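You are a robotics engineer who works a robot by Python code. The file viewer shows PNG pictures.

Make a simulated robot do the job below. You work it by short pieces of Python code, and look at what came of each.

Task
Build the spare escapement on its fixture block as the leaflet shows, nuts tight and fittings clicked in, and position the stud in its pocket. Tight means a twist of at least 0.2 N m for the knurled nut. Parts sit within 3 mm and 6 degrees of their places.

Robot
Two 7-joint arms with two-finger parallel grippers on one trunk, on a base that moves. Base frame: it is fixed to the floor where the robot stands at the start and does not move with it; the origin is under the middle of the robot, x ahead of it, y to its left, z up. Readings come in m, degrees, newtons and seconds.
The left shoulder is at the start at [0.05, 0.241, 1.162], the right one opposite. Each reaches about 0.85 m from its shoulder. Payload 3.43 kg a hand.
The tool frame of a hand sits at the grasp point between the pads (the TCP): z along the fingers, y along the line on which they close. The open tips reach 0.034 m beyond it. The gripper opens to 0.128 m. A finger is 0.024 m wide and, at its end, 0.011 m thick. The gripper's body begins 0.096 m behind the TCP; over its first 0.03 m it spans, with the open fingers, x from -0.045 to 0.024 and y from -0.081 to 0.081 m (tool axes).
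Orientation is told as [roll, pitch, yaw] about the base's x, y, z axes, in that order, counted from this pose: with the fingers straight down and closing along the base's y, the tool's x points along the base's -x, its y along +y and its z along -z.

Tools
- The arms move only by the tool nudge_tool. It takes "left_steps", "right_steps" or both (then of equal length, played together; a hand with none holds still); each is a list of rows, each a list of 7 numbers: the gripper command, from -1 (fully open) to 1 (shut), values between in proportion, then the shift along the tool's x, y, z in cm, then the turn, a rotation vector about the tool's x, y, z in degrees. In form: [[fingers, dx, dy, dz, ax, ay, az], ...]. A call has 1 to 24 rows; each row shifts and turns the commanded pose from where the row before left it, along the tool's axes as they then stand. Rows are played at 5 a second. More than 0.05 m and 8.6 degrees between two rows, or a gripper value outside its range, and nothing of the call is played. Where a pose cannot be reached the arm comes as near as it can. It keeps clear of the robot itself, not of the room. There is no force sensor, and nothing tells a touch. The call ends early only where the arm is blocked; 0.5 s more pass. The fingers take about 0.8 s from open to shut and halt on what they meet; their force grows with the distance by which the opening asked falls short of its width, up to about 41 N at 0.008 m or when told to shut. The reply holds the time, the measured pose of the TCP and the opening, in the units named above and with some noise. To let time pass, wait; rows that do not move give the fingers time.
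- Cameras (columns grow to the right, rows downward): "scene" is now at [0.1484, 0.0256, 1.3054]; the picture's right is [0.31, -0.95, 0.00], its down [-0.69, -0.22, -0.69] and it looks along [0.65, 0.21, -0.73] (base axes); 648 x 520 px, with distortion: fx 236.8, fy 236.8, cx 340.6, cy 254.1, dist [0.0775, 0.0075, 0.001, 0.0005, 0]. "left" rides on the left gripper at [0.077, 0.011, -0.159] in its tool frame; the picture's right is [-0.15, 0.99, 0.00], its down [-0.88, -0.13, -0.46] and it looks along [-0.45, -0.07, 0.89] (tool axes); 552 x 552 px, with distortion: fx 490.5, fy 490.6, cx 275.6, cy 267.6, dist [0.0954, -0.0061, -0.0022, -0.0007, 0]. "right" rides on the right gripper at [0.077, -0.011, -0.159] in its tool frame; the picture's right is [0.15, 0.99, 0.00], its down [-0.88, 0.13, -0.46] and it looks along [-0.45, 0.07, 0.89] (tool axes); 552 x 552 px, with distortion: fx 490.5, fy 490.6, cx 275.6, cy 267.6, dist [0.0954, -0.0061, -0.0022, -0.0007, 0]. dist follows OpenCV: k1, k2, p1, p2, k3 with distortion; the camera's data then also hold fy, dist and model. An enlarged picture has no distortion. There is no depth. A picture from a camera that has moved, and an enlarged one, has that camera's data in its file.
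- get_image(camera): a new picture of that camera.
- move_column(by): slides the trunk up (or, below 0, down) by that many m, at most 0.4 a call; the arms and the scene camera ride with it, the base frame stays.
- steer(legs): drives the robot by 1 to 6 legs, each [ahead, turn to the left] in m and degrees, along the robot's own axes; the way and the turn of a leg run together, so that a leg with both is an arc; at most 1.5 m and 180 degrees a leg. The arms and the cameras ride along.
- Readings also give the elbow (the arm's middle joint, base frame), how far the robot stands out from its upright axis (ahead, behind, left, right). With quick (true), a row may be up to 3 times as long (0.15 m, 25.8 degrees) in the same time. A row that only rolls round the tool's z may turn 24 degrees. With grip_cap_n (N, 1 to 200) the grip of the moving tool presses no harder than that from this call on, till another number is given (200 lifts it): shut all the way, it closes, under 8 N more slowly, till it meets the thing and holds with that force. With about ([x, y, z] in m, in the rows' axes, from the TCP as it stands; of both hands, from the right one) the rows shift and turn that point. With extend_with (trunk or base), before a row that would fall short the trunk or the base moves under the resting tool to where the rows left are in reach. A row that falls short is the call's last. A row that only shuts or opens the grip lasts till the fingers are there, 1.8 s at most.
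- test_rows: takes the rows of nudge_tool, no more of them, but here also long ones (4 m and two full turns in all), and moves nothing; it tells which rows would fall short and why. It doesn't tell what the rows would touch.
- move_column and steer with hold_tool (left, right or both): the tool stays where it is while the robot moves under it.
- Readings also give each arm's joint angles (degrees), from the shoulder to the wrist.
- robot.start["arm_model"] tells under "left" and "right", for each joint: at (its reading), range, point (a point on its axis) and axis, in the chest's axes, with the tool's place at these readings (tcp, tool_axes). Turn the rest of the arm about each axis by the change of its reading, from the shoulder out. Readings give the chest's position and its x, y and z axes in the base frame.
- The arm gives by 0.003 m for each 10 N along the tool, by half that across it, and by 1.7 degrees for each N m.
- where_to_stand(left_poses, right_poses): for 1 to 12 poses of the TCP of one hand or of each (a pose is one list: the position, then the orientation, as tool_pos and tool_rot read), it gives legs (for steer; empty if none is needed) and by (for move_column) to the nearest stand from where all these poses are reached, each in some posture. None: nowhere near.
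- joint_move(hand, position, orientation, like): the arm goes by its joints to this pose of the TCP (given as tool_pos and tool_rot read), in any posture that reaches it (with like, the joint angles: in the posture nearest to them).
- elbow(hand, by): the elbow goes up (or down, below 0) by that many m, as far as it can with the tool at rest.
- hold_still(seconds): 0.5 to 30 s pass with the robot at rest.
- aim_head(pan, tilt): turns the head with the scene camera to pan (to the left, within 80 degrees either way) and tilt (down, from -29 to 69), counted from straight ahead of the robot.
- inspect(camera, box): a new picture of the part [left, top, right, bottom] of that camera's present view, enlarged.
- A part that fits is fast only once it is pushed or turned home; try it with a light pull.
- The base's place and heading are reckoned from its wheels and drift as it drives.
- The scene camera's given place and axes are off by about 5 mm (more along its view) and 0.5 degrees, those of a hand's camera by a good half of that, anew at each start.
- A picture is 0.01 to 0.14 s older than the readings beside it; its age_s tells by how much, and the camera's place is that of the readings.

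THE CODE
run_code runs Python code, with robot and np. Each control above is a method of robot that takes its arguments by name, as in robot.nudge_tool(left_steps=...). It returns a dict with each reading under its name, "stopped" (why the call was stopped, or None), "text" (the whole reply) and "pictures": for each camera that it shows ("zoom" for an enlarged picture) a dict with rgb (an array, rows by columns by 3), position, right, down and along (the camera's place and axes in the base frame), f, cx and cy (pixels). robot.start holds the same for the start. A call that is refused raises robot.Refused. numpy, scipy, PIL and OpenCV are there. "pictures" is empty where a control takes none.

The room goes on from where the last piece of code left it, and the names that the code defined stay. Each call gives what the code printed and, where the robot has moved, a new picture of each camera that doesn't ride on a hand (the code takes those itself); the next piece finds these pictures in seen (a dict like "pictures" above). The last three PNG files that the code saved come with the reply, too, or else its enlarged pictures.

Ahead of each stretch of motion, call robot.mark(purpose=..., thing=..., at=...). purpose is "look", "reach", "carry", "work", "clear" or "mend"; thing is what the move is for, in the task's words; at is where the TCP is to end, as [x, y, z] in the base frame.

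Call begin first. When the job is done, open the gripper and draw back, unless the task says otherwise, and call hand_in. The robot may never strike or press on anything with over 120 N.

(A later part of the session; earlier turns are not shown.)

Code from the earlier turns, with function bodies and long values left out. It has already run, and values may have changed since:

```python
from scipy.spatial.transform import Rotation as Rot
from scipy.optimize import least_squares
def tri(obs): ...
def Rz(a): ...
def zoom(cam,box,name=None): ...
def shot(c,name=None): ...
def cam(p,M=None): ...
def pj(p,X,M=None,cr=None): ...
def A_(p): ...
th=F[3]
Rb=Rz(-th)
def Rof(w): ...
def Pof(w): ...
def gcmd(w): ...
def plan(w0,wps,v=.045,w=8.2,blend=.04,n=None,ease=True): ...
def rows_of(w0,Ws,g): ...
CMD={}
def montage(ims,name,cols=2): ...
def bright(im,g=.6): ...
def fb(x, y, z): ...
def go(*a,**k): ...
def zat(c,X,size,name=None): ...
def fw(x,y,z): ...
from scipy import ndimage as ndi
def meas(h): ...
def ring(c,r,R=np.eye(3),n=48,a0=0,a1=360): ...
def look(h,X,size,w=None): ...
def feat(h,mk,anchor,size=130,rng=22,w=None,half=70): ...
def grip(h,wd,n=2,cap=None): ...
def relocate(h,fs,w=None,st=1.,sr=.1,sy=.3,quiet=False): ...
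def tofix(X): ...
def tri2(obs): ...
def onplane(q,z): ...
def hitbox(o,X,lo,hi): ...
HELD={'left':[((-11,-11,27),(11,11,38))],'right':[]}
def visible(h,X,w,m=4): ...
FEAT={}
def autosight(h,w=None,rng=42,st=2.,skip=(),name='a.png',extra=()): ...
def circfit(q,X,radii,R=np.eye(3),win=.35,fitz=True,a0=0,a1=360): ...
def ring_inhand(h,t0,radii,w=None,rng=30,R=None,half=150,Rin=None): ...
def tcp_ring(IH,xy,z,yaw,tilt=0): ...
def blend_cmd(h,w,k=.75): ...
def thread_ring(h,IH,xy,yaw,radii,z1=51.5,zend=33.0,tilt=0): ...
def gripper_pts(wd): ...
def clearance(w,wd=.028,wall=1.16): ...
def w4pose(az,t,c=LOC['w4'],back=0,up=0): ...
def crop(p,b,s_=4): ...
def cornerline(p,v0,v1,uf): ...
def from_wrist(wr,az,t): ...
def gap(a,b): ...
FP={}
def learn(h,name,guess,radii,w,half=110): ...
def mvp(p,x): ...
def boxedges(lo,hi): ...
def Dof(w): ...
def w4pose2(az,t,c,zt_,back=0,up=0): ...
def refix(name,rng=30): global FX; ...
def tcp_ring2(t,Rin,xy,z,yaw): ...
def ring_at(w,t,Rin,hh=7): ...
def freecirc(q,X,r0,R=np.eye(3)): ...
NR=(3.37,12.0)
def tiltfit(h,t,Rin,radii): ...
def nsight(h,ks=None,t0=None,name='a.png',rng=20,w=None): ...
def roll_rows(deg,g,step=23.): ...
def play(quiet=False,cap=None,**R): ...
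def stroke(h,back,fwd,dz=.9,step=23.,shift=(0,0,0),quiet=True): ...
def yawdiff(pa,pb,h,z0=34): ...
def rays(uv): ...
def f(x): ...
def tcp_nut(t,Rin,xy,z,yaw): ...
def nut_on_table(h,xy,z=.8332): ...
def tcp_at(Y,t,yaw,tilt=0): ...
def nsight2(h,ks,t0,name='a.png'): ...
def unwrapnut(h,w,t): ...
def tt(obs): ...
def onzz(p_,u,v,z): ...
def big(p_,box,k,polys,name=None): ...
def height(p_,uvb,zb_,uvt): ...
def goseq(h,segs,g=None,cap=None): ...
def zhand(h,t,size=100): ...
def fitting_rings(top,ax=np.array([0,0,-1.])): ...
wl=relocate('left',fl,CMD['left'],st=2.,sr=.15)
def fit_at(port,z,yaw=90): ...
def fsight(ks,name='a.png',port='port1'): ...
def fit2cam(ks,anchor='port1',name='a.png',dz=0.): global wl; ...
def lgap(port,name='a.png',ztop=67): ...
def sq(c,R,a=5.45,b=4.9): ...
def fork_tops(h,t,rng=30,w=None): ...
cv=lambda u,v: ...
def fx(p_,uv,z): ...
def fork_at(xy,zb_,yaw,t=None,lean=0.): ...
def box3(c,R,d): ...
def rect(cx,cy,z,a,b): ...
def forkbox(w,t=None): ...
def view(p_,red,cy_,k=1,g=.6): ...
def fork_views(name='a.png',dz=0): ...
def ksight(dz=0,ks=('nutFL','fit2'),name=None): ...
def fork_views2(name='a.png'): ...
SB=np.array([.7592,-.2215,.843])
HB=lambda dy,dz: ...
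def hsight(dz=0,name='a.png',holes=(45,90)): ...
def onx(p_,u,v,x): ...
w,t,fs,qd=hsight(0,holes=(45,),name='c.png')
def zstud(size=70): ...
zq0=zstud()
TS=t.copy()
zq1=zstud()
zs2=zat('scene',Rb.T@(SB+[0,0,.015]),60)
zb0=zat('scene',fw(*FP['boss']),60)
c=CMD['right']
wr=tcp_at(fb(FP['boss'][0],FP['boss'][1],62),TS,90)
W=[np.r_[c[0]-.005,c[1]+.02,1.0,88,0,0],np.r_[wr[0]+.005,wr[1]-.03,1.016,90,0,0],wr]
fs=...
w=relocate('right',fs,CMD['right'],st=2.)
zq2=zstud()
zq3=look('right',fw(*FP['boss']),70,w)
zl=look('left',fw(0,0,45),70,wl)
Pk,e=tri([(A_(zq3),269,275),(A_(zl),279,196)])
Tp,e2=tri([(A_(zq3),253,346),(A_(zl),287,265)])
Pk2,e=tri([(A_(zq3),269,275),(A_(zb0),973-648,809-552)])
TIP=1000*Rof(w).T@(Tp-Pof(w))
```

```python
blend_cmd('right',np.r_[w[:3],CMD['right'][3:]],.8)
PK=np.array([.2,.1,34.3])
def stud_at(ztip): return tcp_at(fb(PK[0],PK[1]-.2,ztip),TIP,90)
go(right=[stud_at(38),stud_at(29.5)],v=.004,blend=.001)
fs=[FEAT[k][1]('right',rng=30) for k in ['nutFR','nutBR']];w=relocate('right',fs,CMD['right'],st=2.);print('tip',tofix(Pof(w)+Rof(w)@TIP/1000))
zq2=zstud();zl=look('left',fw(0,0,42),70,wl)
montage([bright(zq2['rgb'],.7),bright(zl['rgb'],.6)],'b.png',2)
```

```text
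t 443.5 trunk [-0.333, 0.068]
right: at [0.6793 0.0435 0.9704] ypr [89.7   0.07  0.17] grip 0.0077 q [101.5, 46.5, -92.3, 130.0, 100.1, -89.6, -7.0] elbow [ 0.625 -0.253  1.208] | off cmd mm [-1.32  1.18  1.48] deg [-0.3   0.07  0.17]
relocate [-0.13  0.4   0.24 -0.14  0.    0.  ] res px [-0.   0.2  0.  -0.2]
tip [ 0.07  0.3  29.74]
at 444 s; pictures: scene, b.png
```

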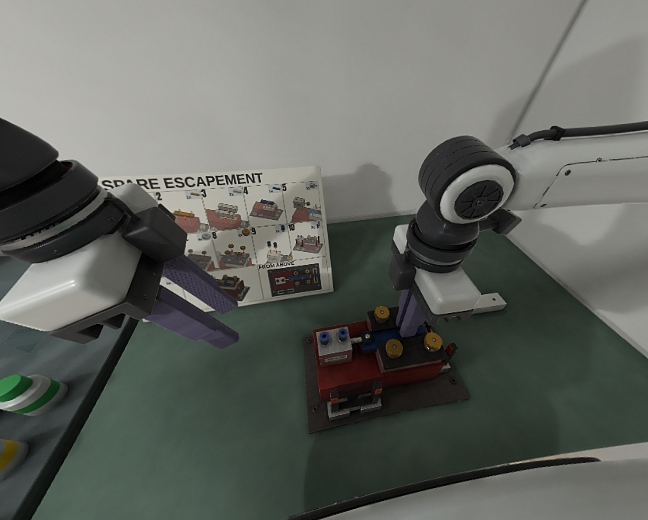

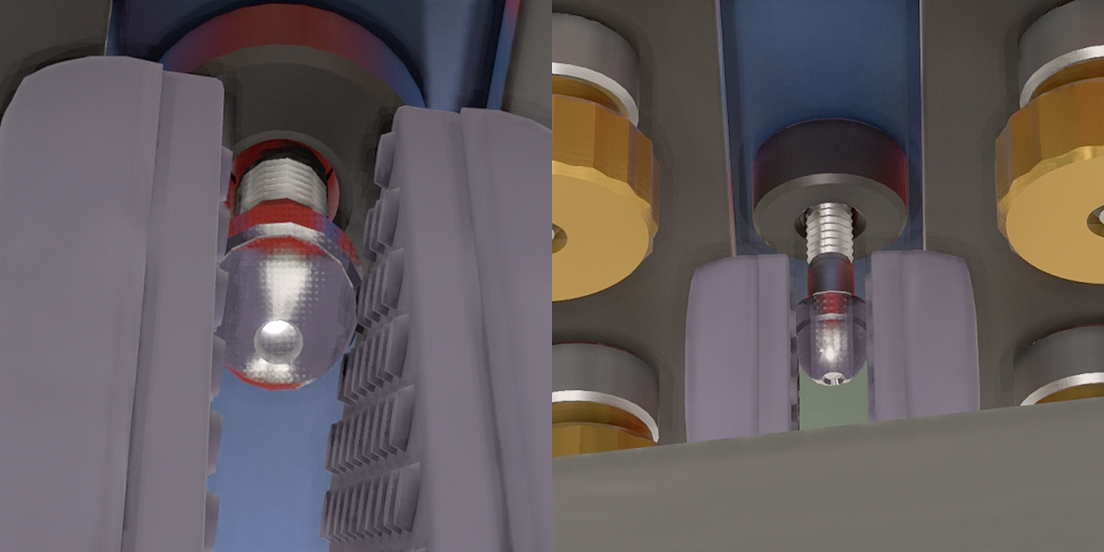

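```python
go(right=[stud_at(18.3)],v=.004)
fs=[FEAT[k][1]('right',rng=30) for k in ['nutFR','nutBR']];w=relocate('right',fs,CMD['right'],st=2.);print('tip',tofix(Pof(w)+Rof(w)@TIP/1000))
zq2=zstud();zl=look('left',fw(0,0,38),70,wl)
montage([bright(zq2['rgb'],.7),bright(zl['rgb'],.6)],'b.png',2)
```

```text
t 444.5 trunk [-0.333, 0.068]
right: at [0.6807 0.0417 0.959 ] ypr [89.75 -0.07  0.29] grip 0.0077 q [100.2, 46.7, -93.3, 130.4, 98.1, -88.8, -7.0] elbow [ 0.623 -0.255  1.2  ] | off cmd mm [ 0.07 -0.7   1.22] deg [-0.25 -0.07  0.29]
relocate [-0.11 -0.54  0.37 -0.14 -0.    0.  ] res px [ 0.   0.2 -0.  -0.2]
tip [ 0.08 -0.64 18.67]
at 445 s; pictures: scene, b.png
```

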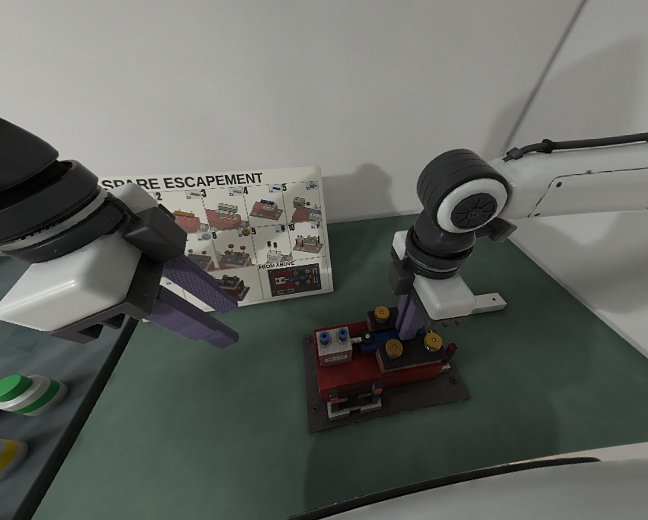

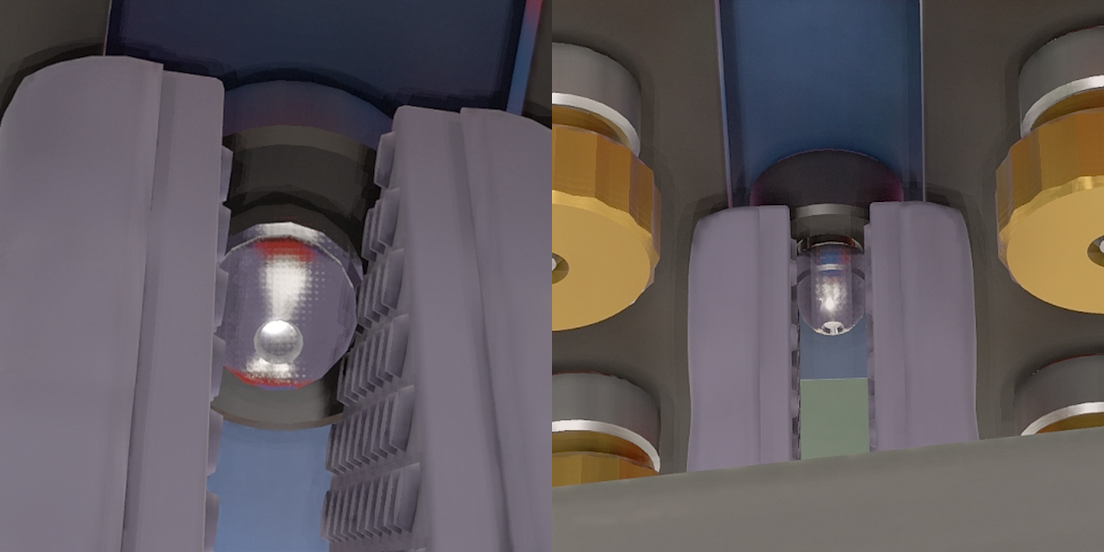

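```python
c=CMD['right'].copy();wr=np.array([.70,-.15,1.05,90,12,0])
robot.mark(purpose='clear',thing='stud',at=list(Pof(wr)))
grip('right',.02,n=1);HELD['right']=[]
r=goseq('right',[([np.r_[c[:2],.985,90,0,0]],dict(v=.01)),([np.r_[c[:2]+[0,-.01],1.035,90,0,0],wr],dict(blend=.03))],g=lambda N:[gcmd(.02)]*5+[-1]*(N-5),cap=200)
zl=look('left',fw(0,0,38),70,wl);zb1=zat('scene',fw(*FP['boss']),60)
montage([bright(zl['rgb'],.6),bright(zb1['rgb'],.6)],'a.png',2)
shot('right','b.png')
zall=zoom('scene',[290,270,490,440],'c.png')
```

```text
right opening 0.0197 t 445.3
t 447.7 10 rows
right: at [ 0.6973 -0.1518  1.0524] ypr [90.13 12.05 -0.08] grip 0.1281 q [102.8, 83.1, -80.3, 116.1, 111.8, -102.3, -52.7] elbow [ 0.451 -0.344  1.183] | off cmd mm [-2.74 -1.77  2.36] deg [ 0.13  0.05 -0.08]
at 448 s; pictures: scene, a.png, b.png, c.png
```

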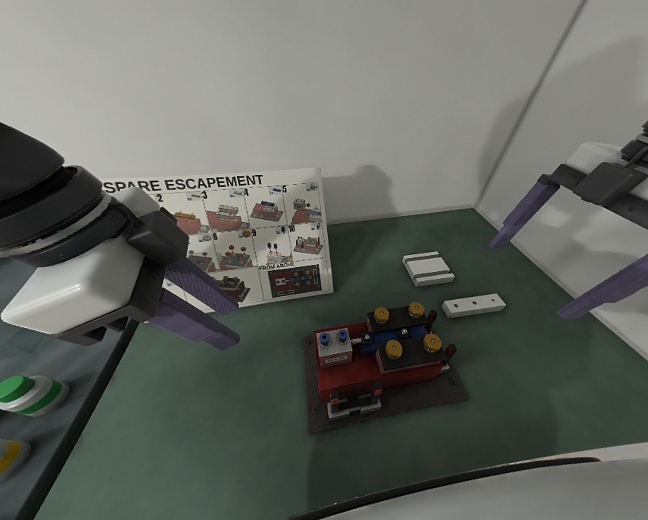

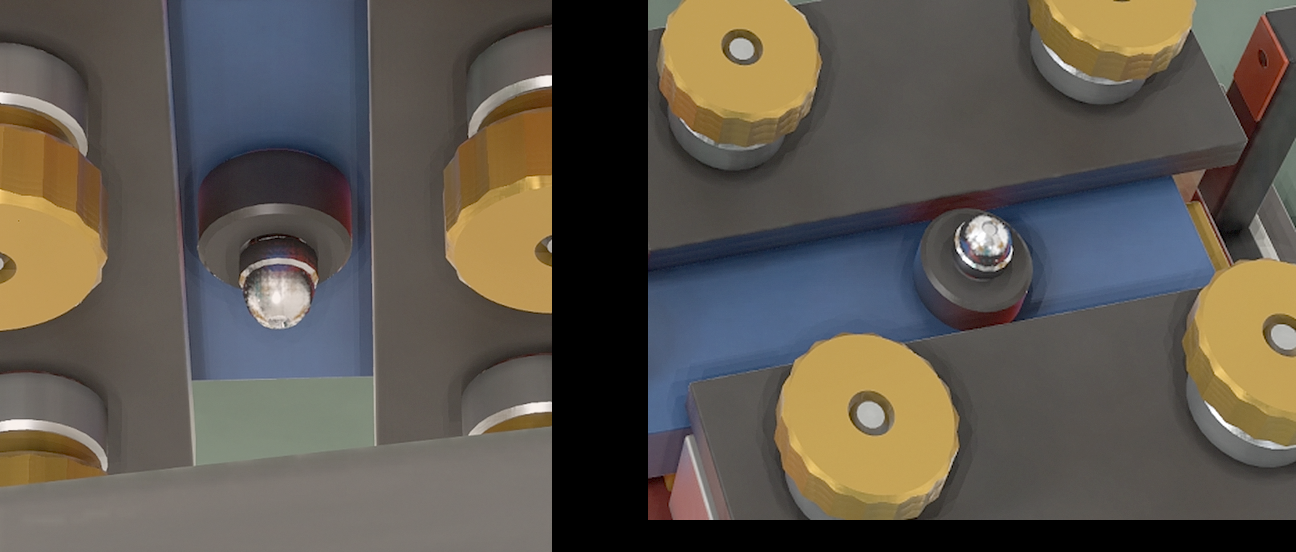

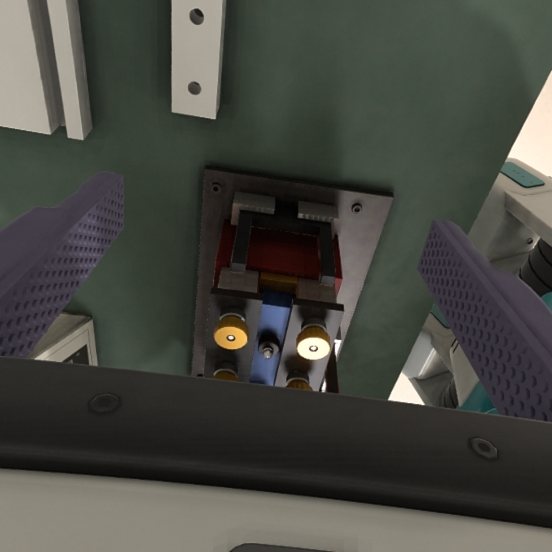

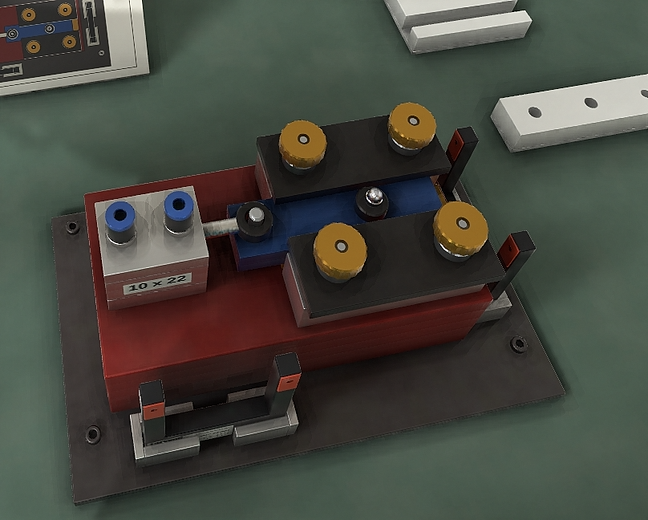

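```python
fs=[FEAT[k][1]('right',rng=45) for k in ['screwFR','screwBR','nutFR','nutBR']];wR=relocate('right',fs,CMD['right'],st=3.)
fl=[FEAT[k][1]('left',rng=35,w=wl) for k in ['screwFL','screwBL','nutFL','nutBL']];wL=relocate('left',fl,wl,st=2.,sr=.15)
zr=look('right',fw(0,0,38),50,wR);zl=look('left',fw(0,0,38),50,wL)
P_=[ring(fw(PK[0],PK[1],34.3),.0083),ring(fw(PK[0],PK[1],34.3),.0045),ring(fw(PK[0],PK[1],42.3),.0012)]
montage([view(zr,P_,[]),view(zl,P_,[])],'a.png',2)
# cylinder and fittings
for k,Y in (('fit1',138.7),('fit2',108.6)):
    ql=FEAT[k][1]('left',rng=25,w=wL);qs_=feat('scene',lambda p:[ring(fw(.5,Y,66.8),.003),ring(fw(.5,Y,66.8),.0074)],fw(.5,Y,66.8),108,25,None,60)
    print(k,tri2([(ql['p'],ql['uv']),(qs_['p'],qs_['uv'])]))
for k,c_ in dict(nutFL=(-31,32.5),nutBL=(31,32.5)).items():
    ql=FEAT[k][1]('left',rng=25,w=wL);qs_=feat('scene',lambda p:[ring(fw(*c_,57.1),r_/1000) for r_ in NR],fw(*c_,57.1),108,25,None,60)
    print(k,tri2([(ql['p'],ql['uv']),(qs_['p'],qs_['uv'])]))
zc2=zat('scene',fw(-30,110,10),108)
F1m=box3(fw(-70.1,102.4,-17.3),Rz(th),np.array([10,77,87.4]));F2m=box3(fw(0,-75.3,-17.3),Rz(th),np.array([77,10,87.4]))
zr2=look('right',fw(0,-75,-15),170,wR)
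montage([view(zc2,F1m,[]),view(zr2,F2m,[])],'b.png',2)
```

```text
relocate [-2.98 -0.84  0.72  0.1  -0.    0.01] res px [-0.8 -0.5  1.4  0.   0.7  0.3 -0.8  0.1]
relocate [ 0.17  2.81  1.54 -0.1   0.05  0.01] res px [ 2.3 -0.8 -2.2 -0.3  0.2  0.6 -0.2  0.5]
fit1 (array([  0.74, 139.01,  67.09]), [0.3, 0.3])
fit2 (array([  0.87, 108.94,  67.07]), [0.3, 0.3])
nutFL (array([-30.76,  32.11,  56.99]), [0.4, 0.4])
nutBL (array([31.35, 32.19, 57.03]), [0.3, 0.3])
at 448 s; pictures: a.png, b.png
```

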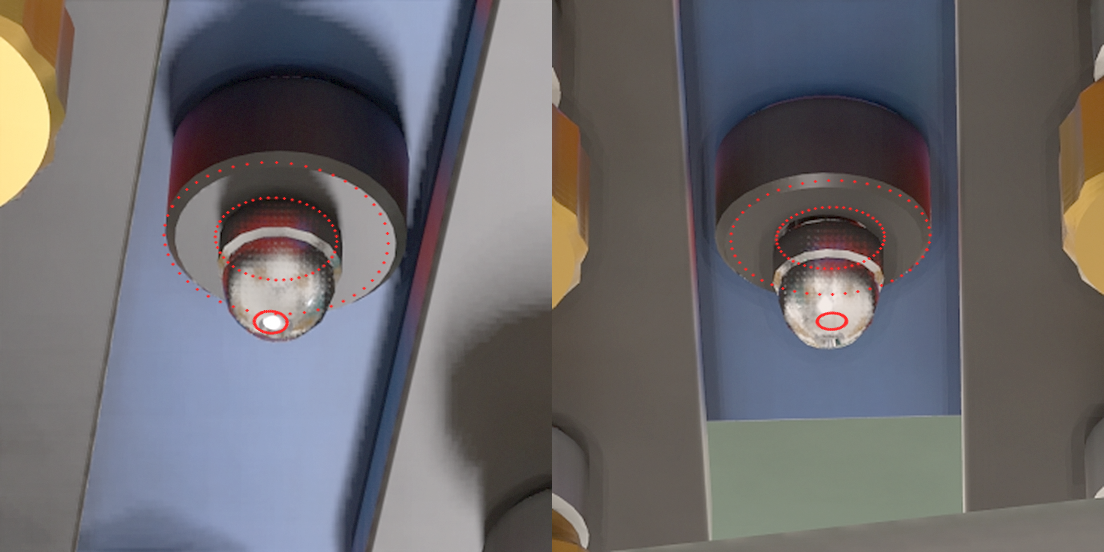

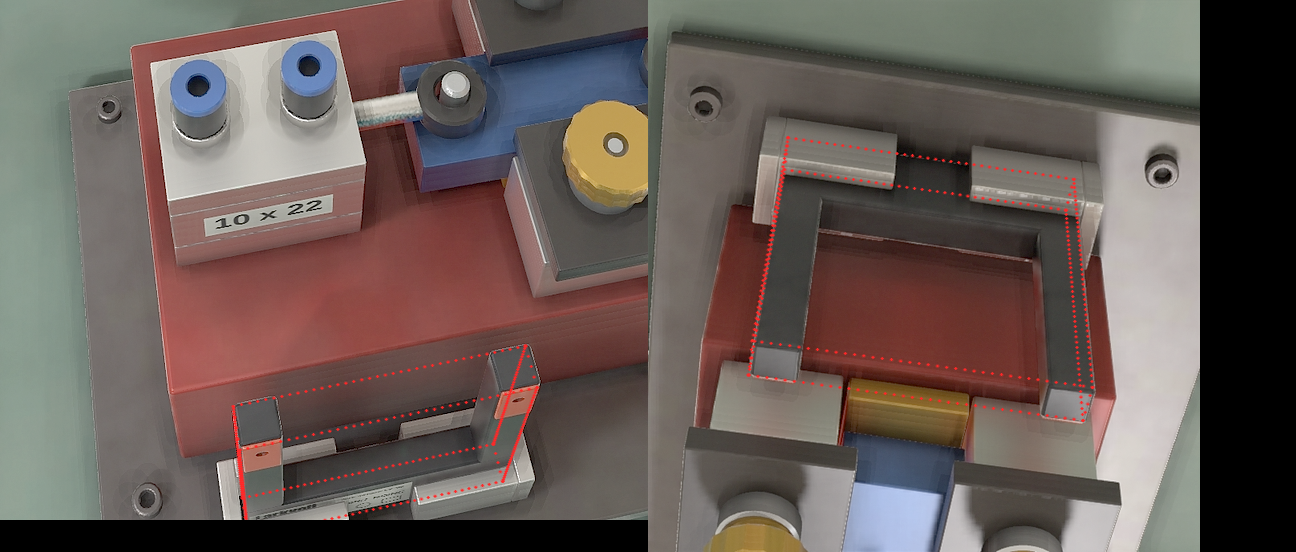

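```python
zr=look('right',fw(-.5,0,39),26,wR);zl=look('left',fw(-.5,0,39),24,wL);zs3=zat('scene',fw(-.5,0,39),16)
print(zr['f'],zl['f'],zs3['f'])
montage([bright(x_['rgb'],.6) for x_ in (zr,zl,zs3)],'a.png',3)
```

```text
7759.1 7759.1 4014.6
at 448 s; pictures: a.png
```

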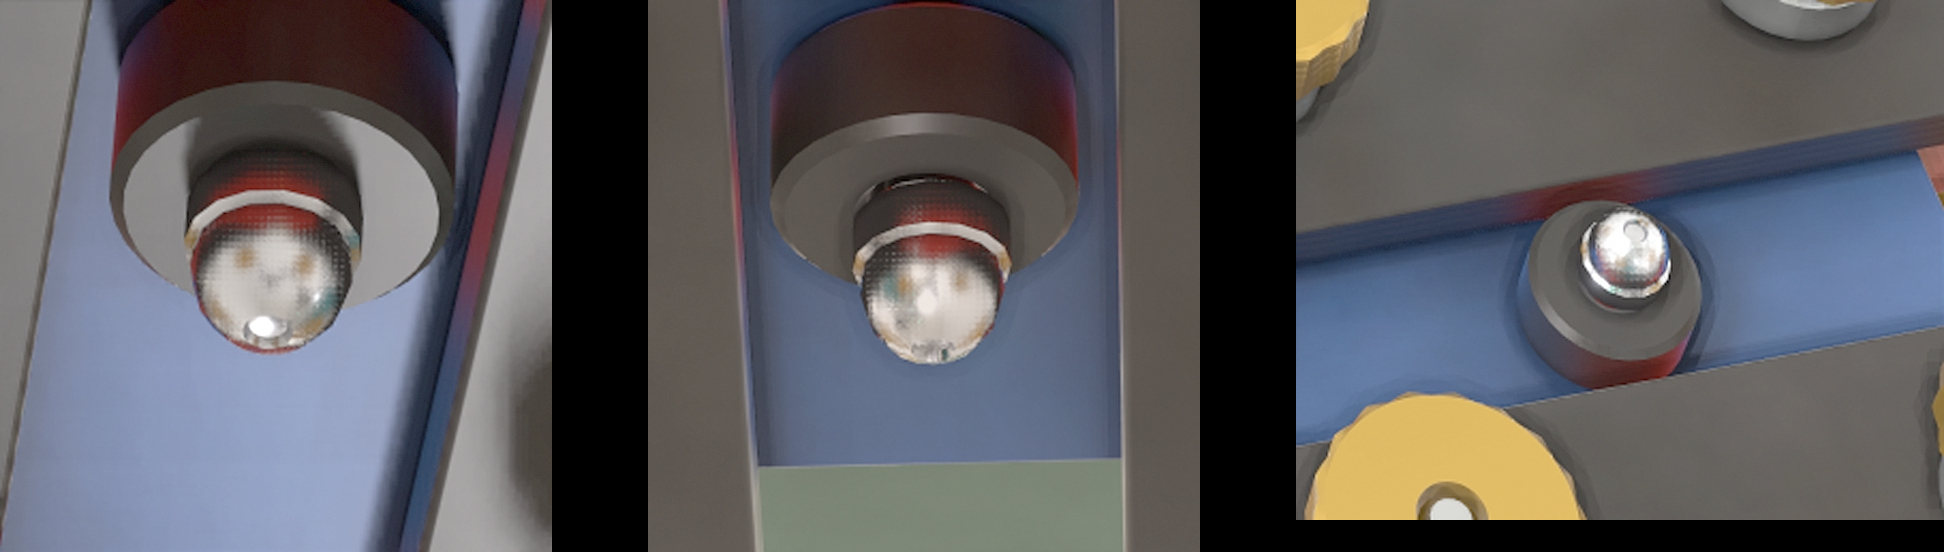

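```python
def edgepts(p_,X,win=4.,sig=1.5):
    g=np.array([[ndi.gaussian_filter((p_['rgb'][...,c]/255.)**.6,sig,order=o) for c in range(3)] for o in ((0,1),(1,0))])
    uv=pj(p_,X);t=np.gradient(uv,axis=0);t/=np.linalg.norm(t,axis=1)[:,None];n=np.c_[-t[:,1],t[:,0]];ds=np.linspace(-win,win,33);out=[]
    for i in range(len(uv)):
        q_=uv[i]+ds[:,None]*n[i];v=np.sqrt(sum((ndi.map_coordinates(g[0,c],[q_[:,1],q_[:,0]],order=1)*n[i,0]+ndi.map_coordinates(g[1,c],[q_[:,1],q_[:,0]],order=1)*n[i,1])**2 for c in range(3)))
        j=v.argmax()
        if 0<j<32 and v[j]>.008: out.append((i,*q_[j],*n[i]))
    return np.array(out).reshape(-1,5)
Rf=Rz(th)
def near_arc(p_,half):
    o,_=cam(p_);d=Rb@(o-fw(0,0,38));a=np.degrees(np.arctan2(d[1],d[0]));return a-half,a+half
cams=[zr,zl,zs3]
# manual starting points: boss centre, flange-top centre, dimple
B0=[(281,208),(276,209),(1611-1296,278)];D0=[(266,329),(287,352),(1635-1296,231)]
Bc=fw(-.5,.1,34.3);off=[np.array(b,float)-pj(p_,Bc)[0] for b,p_ in zip(B0,cams)]
for it in range(3):
    for k,p_ in enumerate(cams):
        X=ring(Bc,.0083,Rf,40,*near_arc(p_,105));pp=dict(p_);pp['cx']=p_['cx']+off[k][0];pp['cy']=p_['cy']+off[k][1]
        E=edgepts(pp,X,6 if it==0 else 3);r=least_squares(lambda x:((pj(pp,X[E[:,0].astype(int)])+x-E[:,1:3])*E[:,3:]).sum(1),[0,0],loss='cauchy');off[k]=off[k]+r.x
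        if it==2: print('boss',k,np.round(off[k],1),len(E),np.median(np.abs(r.fun)))
PP=[{**p_,'cx':p_['cx']+o[0],'cy':p_['cy']+o[1]} for p_,o in zip(cams,off)]
def model(x,p_):
    R=Rf@Rot.from_rotvec(np.radians([x[3],x[4],0])).as_matrix();C=Bc+Rf@x[:3]/1000;n=R[:,2]
    return [ring(C,x[5]/1000,R,40,*near_arc(p_,85)),ring(C+n*x[7]/1000,x[6]/1000,R,40,*near_arc(p_,75)),ring(C+n*x[8]/1000,x[9]/1000,R,24)]
x=np.array([0,-.5,4.,3,1,4.5,4.15,.4,5.4,1.2])
pts=[[(187,232),(205,205),(240,192),(275,190),(310,195),(340,210),(358,238)],[(206,260),(225,237),(255,225),(285,222),(315,226),(345,240),(361,262)]]
def f0(y):
    xx=np.r_[y[:5],4.5,4.15,.4,y[5],1.2];R=Rf@Rot.from_rotvec(np.radians([xx[3],xx[4],0])).as_matrix();C=Bc+Rf@xx[:3]/1000;o=[]
    for k in range(2):
        uv=pj(PP[k],ring(C,.0045,R,720));o+=[np.linalg.norm(uv-q_,axis=1).min() for q_ in np.array(pts[k])]
    for k in range(3): o+=list(pj(PP[k],C+R[:,2]*y[5]/1000)[0]-D0[k])
    return np.array(o)
r=least_squares(f0,[0,-.5,4,3,1,5.4],diff_step=1e-2);print('manual',np.round(r.x,2),np.round(r.fun,1));x[:5]=r.x[:5];x[8]=r.x[5]
for it in range(3):
    Es=[[edgepts(pp,X,3.5) for X in model(x,pp)] for pp in PP]
    def f(y): return np.concatenate([((pj(pp,X[E[:,0].astype(int)])-E[:,1:3])*E[:,3:]).sum(1) for pp,EE in zip(PP,Es) for X,E in zip(model(y,pp),EE) if len(E)])
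    r=least_squares(f,x,loss='cauchy');x=r.x
print('edges',np.round(x,2),np.median(np.abs(r.fun)),'lean',np.hypot(x[3],x[4]))
montage([view(pp,model(x,pp),[ring(Bc,.0083,Rf,60)]) for pp in PP],'a.png',3)
```

```text
boss 0 [0.7 4.9] 30 0.7711510712487615
boss 1 [1.3 9.3] 30 0.4278856301203306
boss 2 [-2.3 -1.1] 28 0.5985047954382414
manual [ 0.39 -0.66  2.98  1.45  0.63  5.72] [ 0.2  1.3  1.9  3.   0.9  1.   0.3  1.4  2.1  1.9  1.1  0.2  1.9  0.1  0.5  2.3 -0.9  0.2 -5.9  4.8]
edges [ 0.42 -0.79  3.1  -1.71 -0.29  4.57  3.88  0.26  5.55  1.27] 0.5181221681697548 lean 1.7364152765202598
at 448 s; pictures: a.png
```

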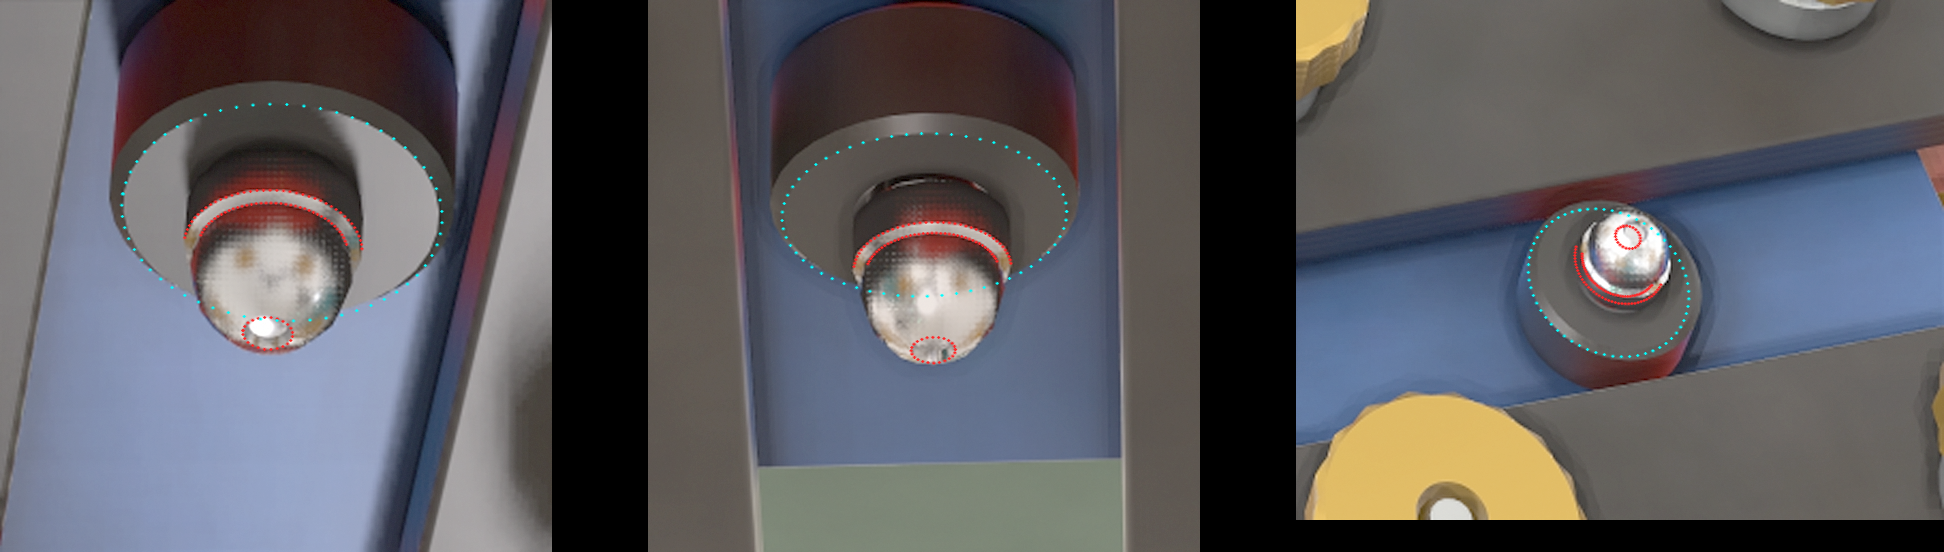

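```python
CMD['left']=meas('left');wl_end=np.array([.70,.39,1.085,-50,6,0])
rows=rows_of(CMD['left'],plan(CMD['left'],[wl_end],v=.025),-1)
tr=robot.test_rows(left_steps=rows)['text'];print(tr)
if 'every row' in tr:
    robot.mark(purpose='clear',thing='escapement',at=list(Pof(wl_end)))
    r=go(left=[wl_end],gl=-1,v=.025)
zall=zoom('scene',[290,270,490,440],'a.png')
zlf=zoom('scene',[140,250,340,330],'b.png')
```

```text
every row is in reach
t 449.4 trunk [-0.333, 0.068]
left: at [0.6994 0.3895 1.0858] ypr [-49.97   5.75  -0.11] grip 0.1282 q [87.1, 46.9, -52.2, 123.7, -73.3, 115.3, -149.4] elbow [0.632 0.658 1.163] | off cmd mm [-0.55 -0.53  0.83] deg [ 0.03 -0.25 -0.11]
at 449 s; pictures: scene, a.png, b.png
```

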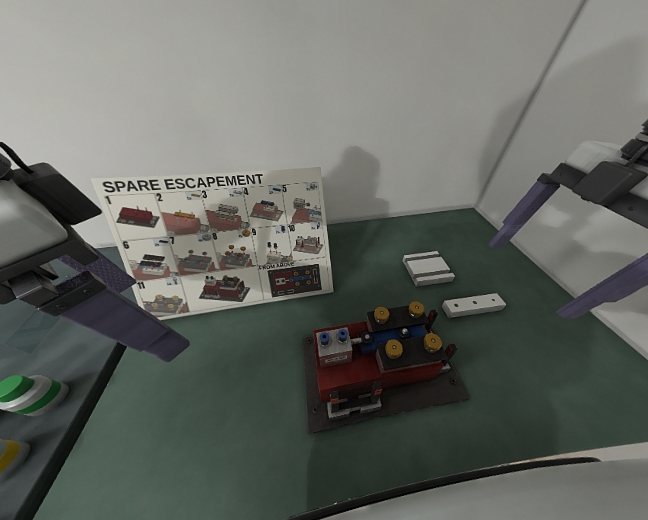

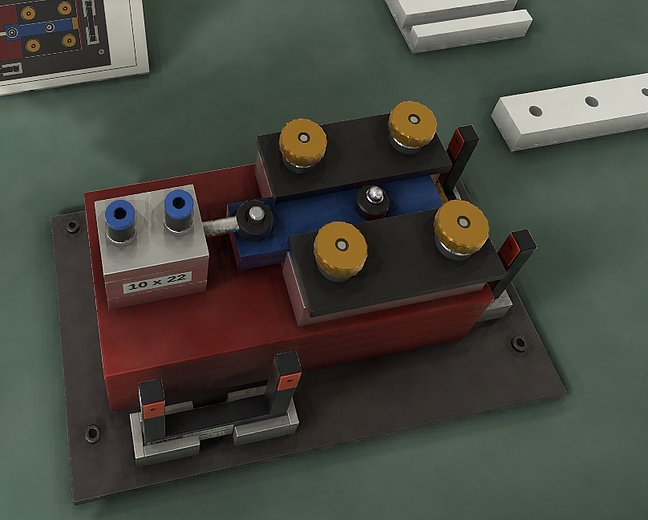

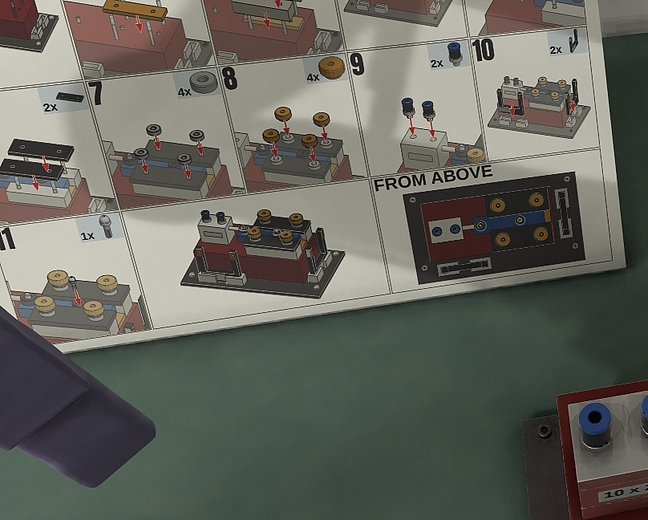

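Request:
hand_in()

```text
Handed in.
```

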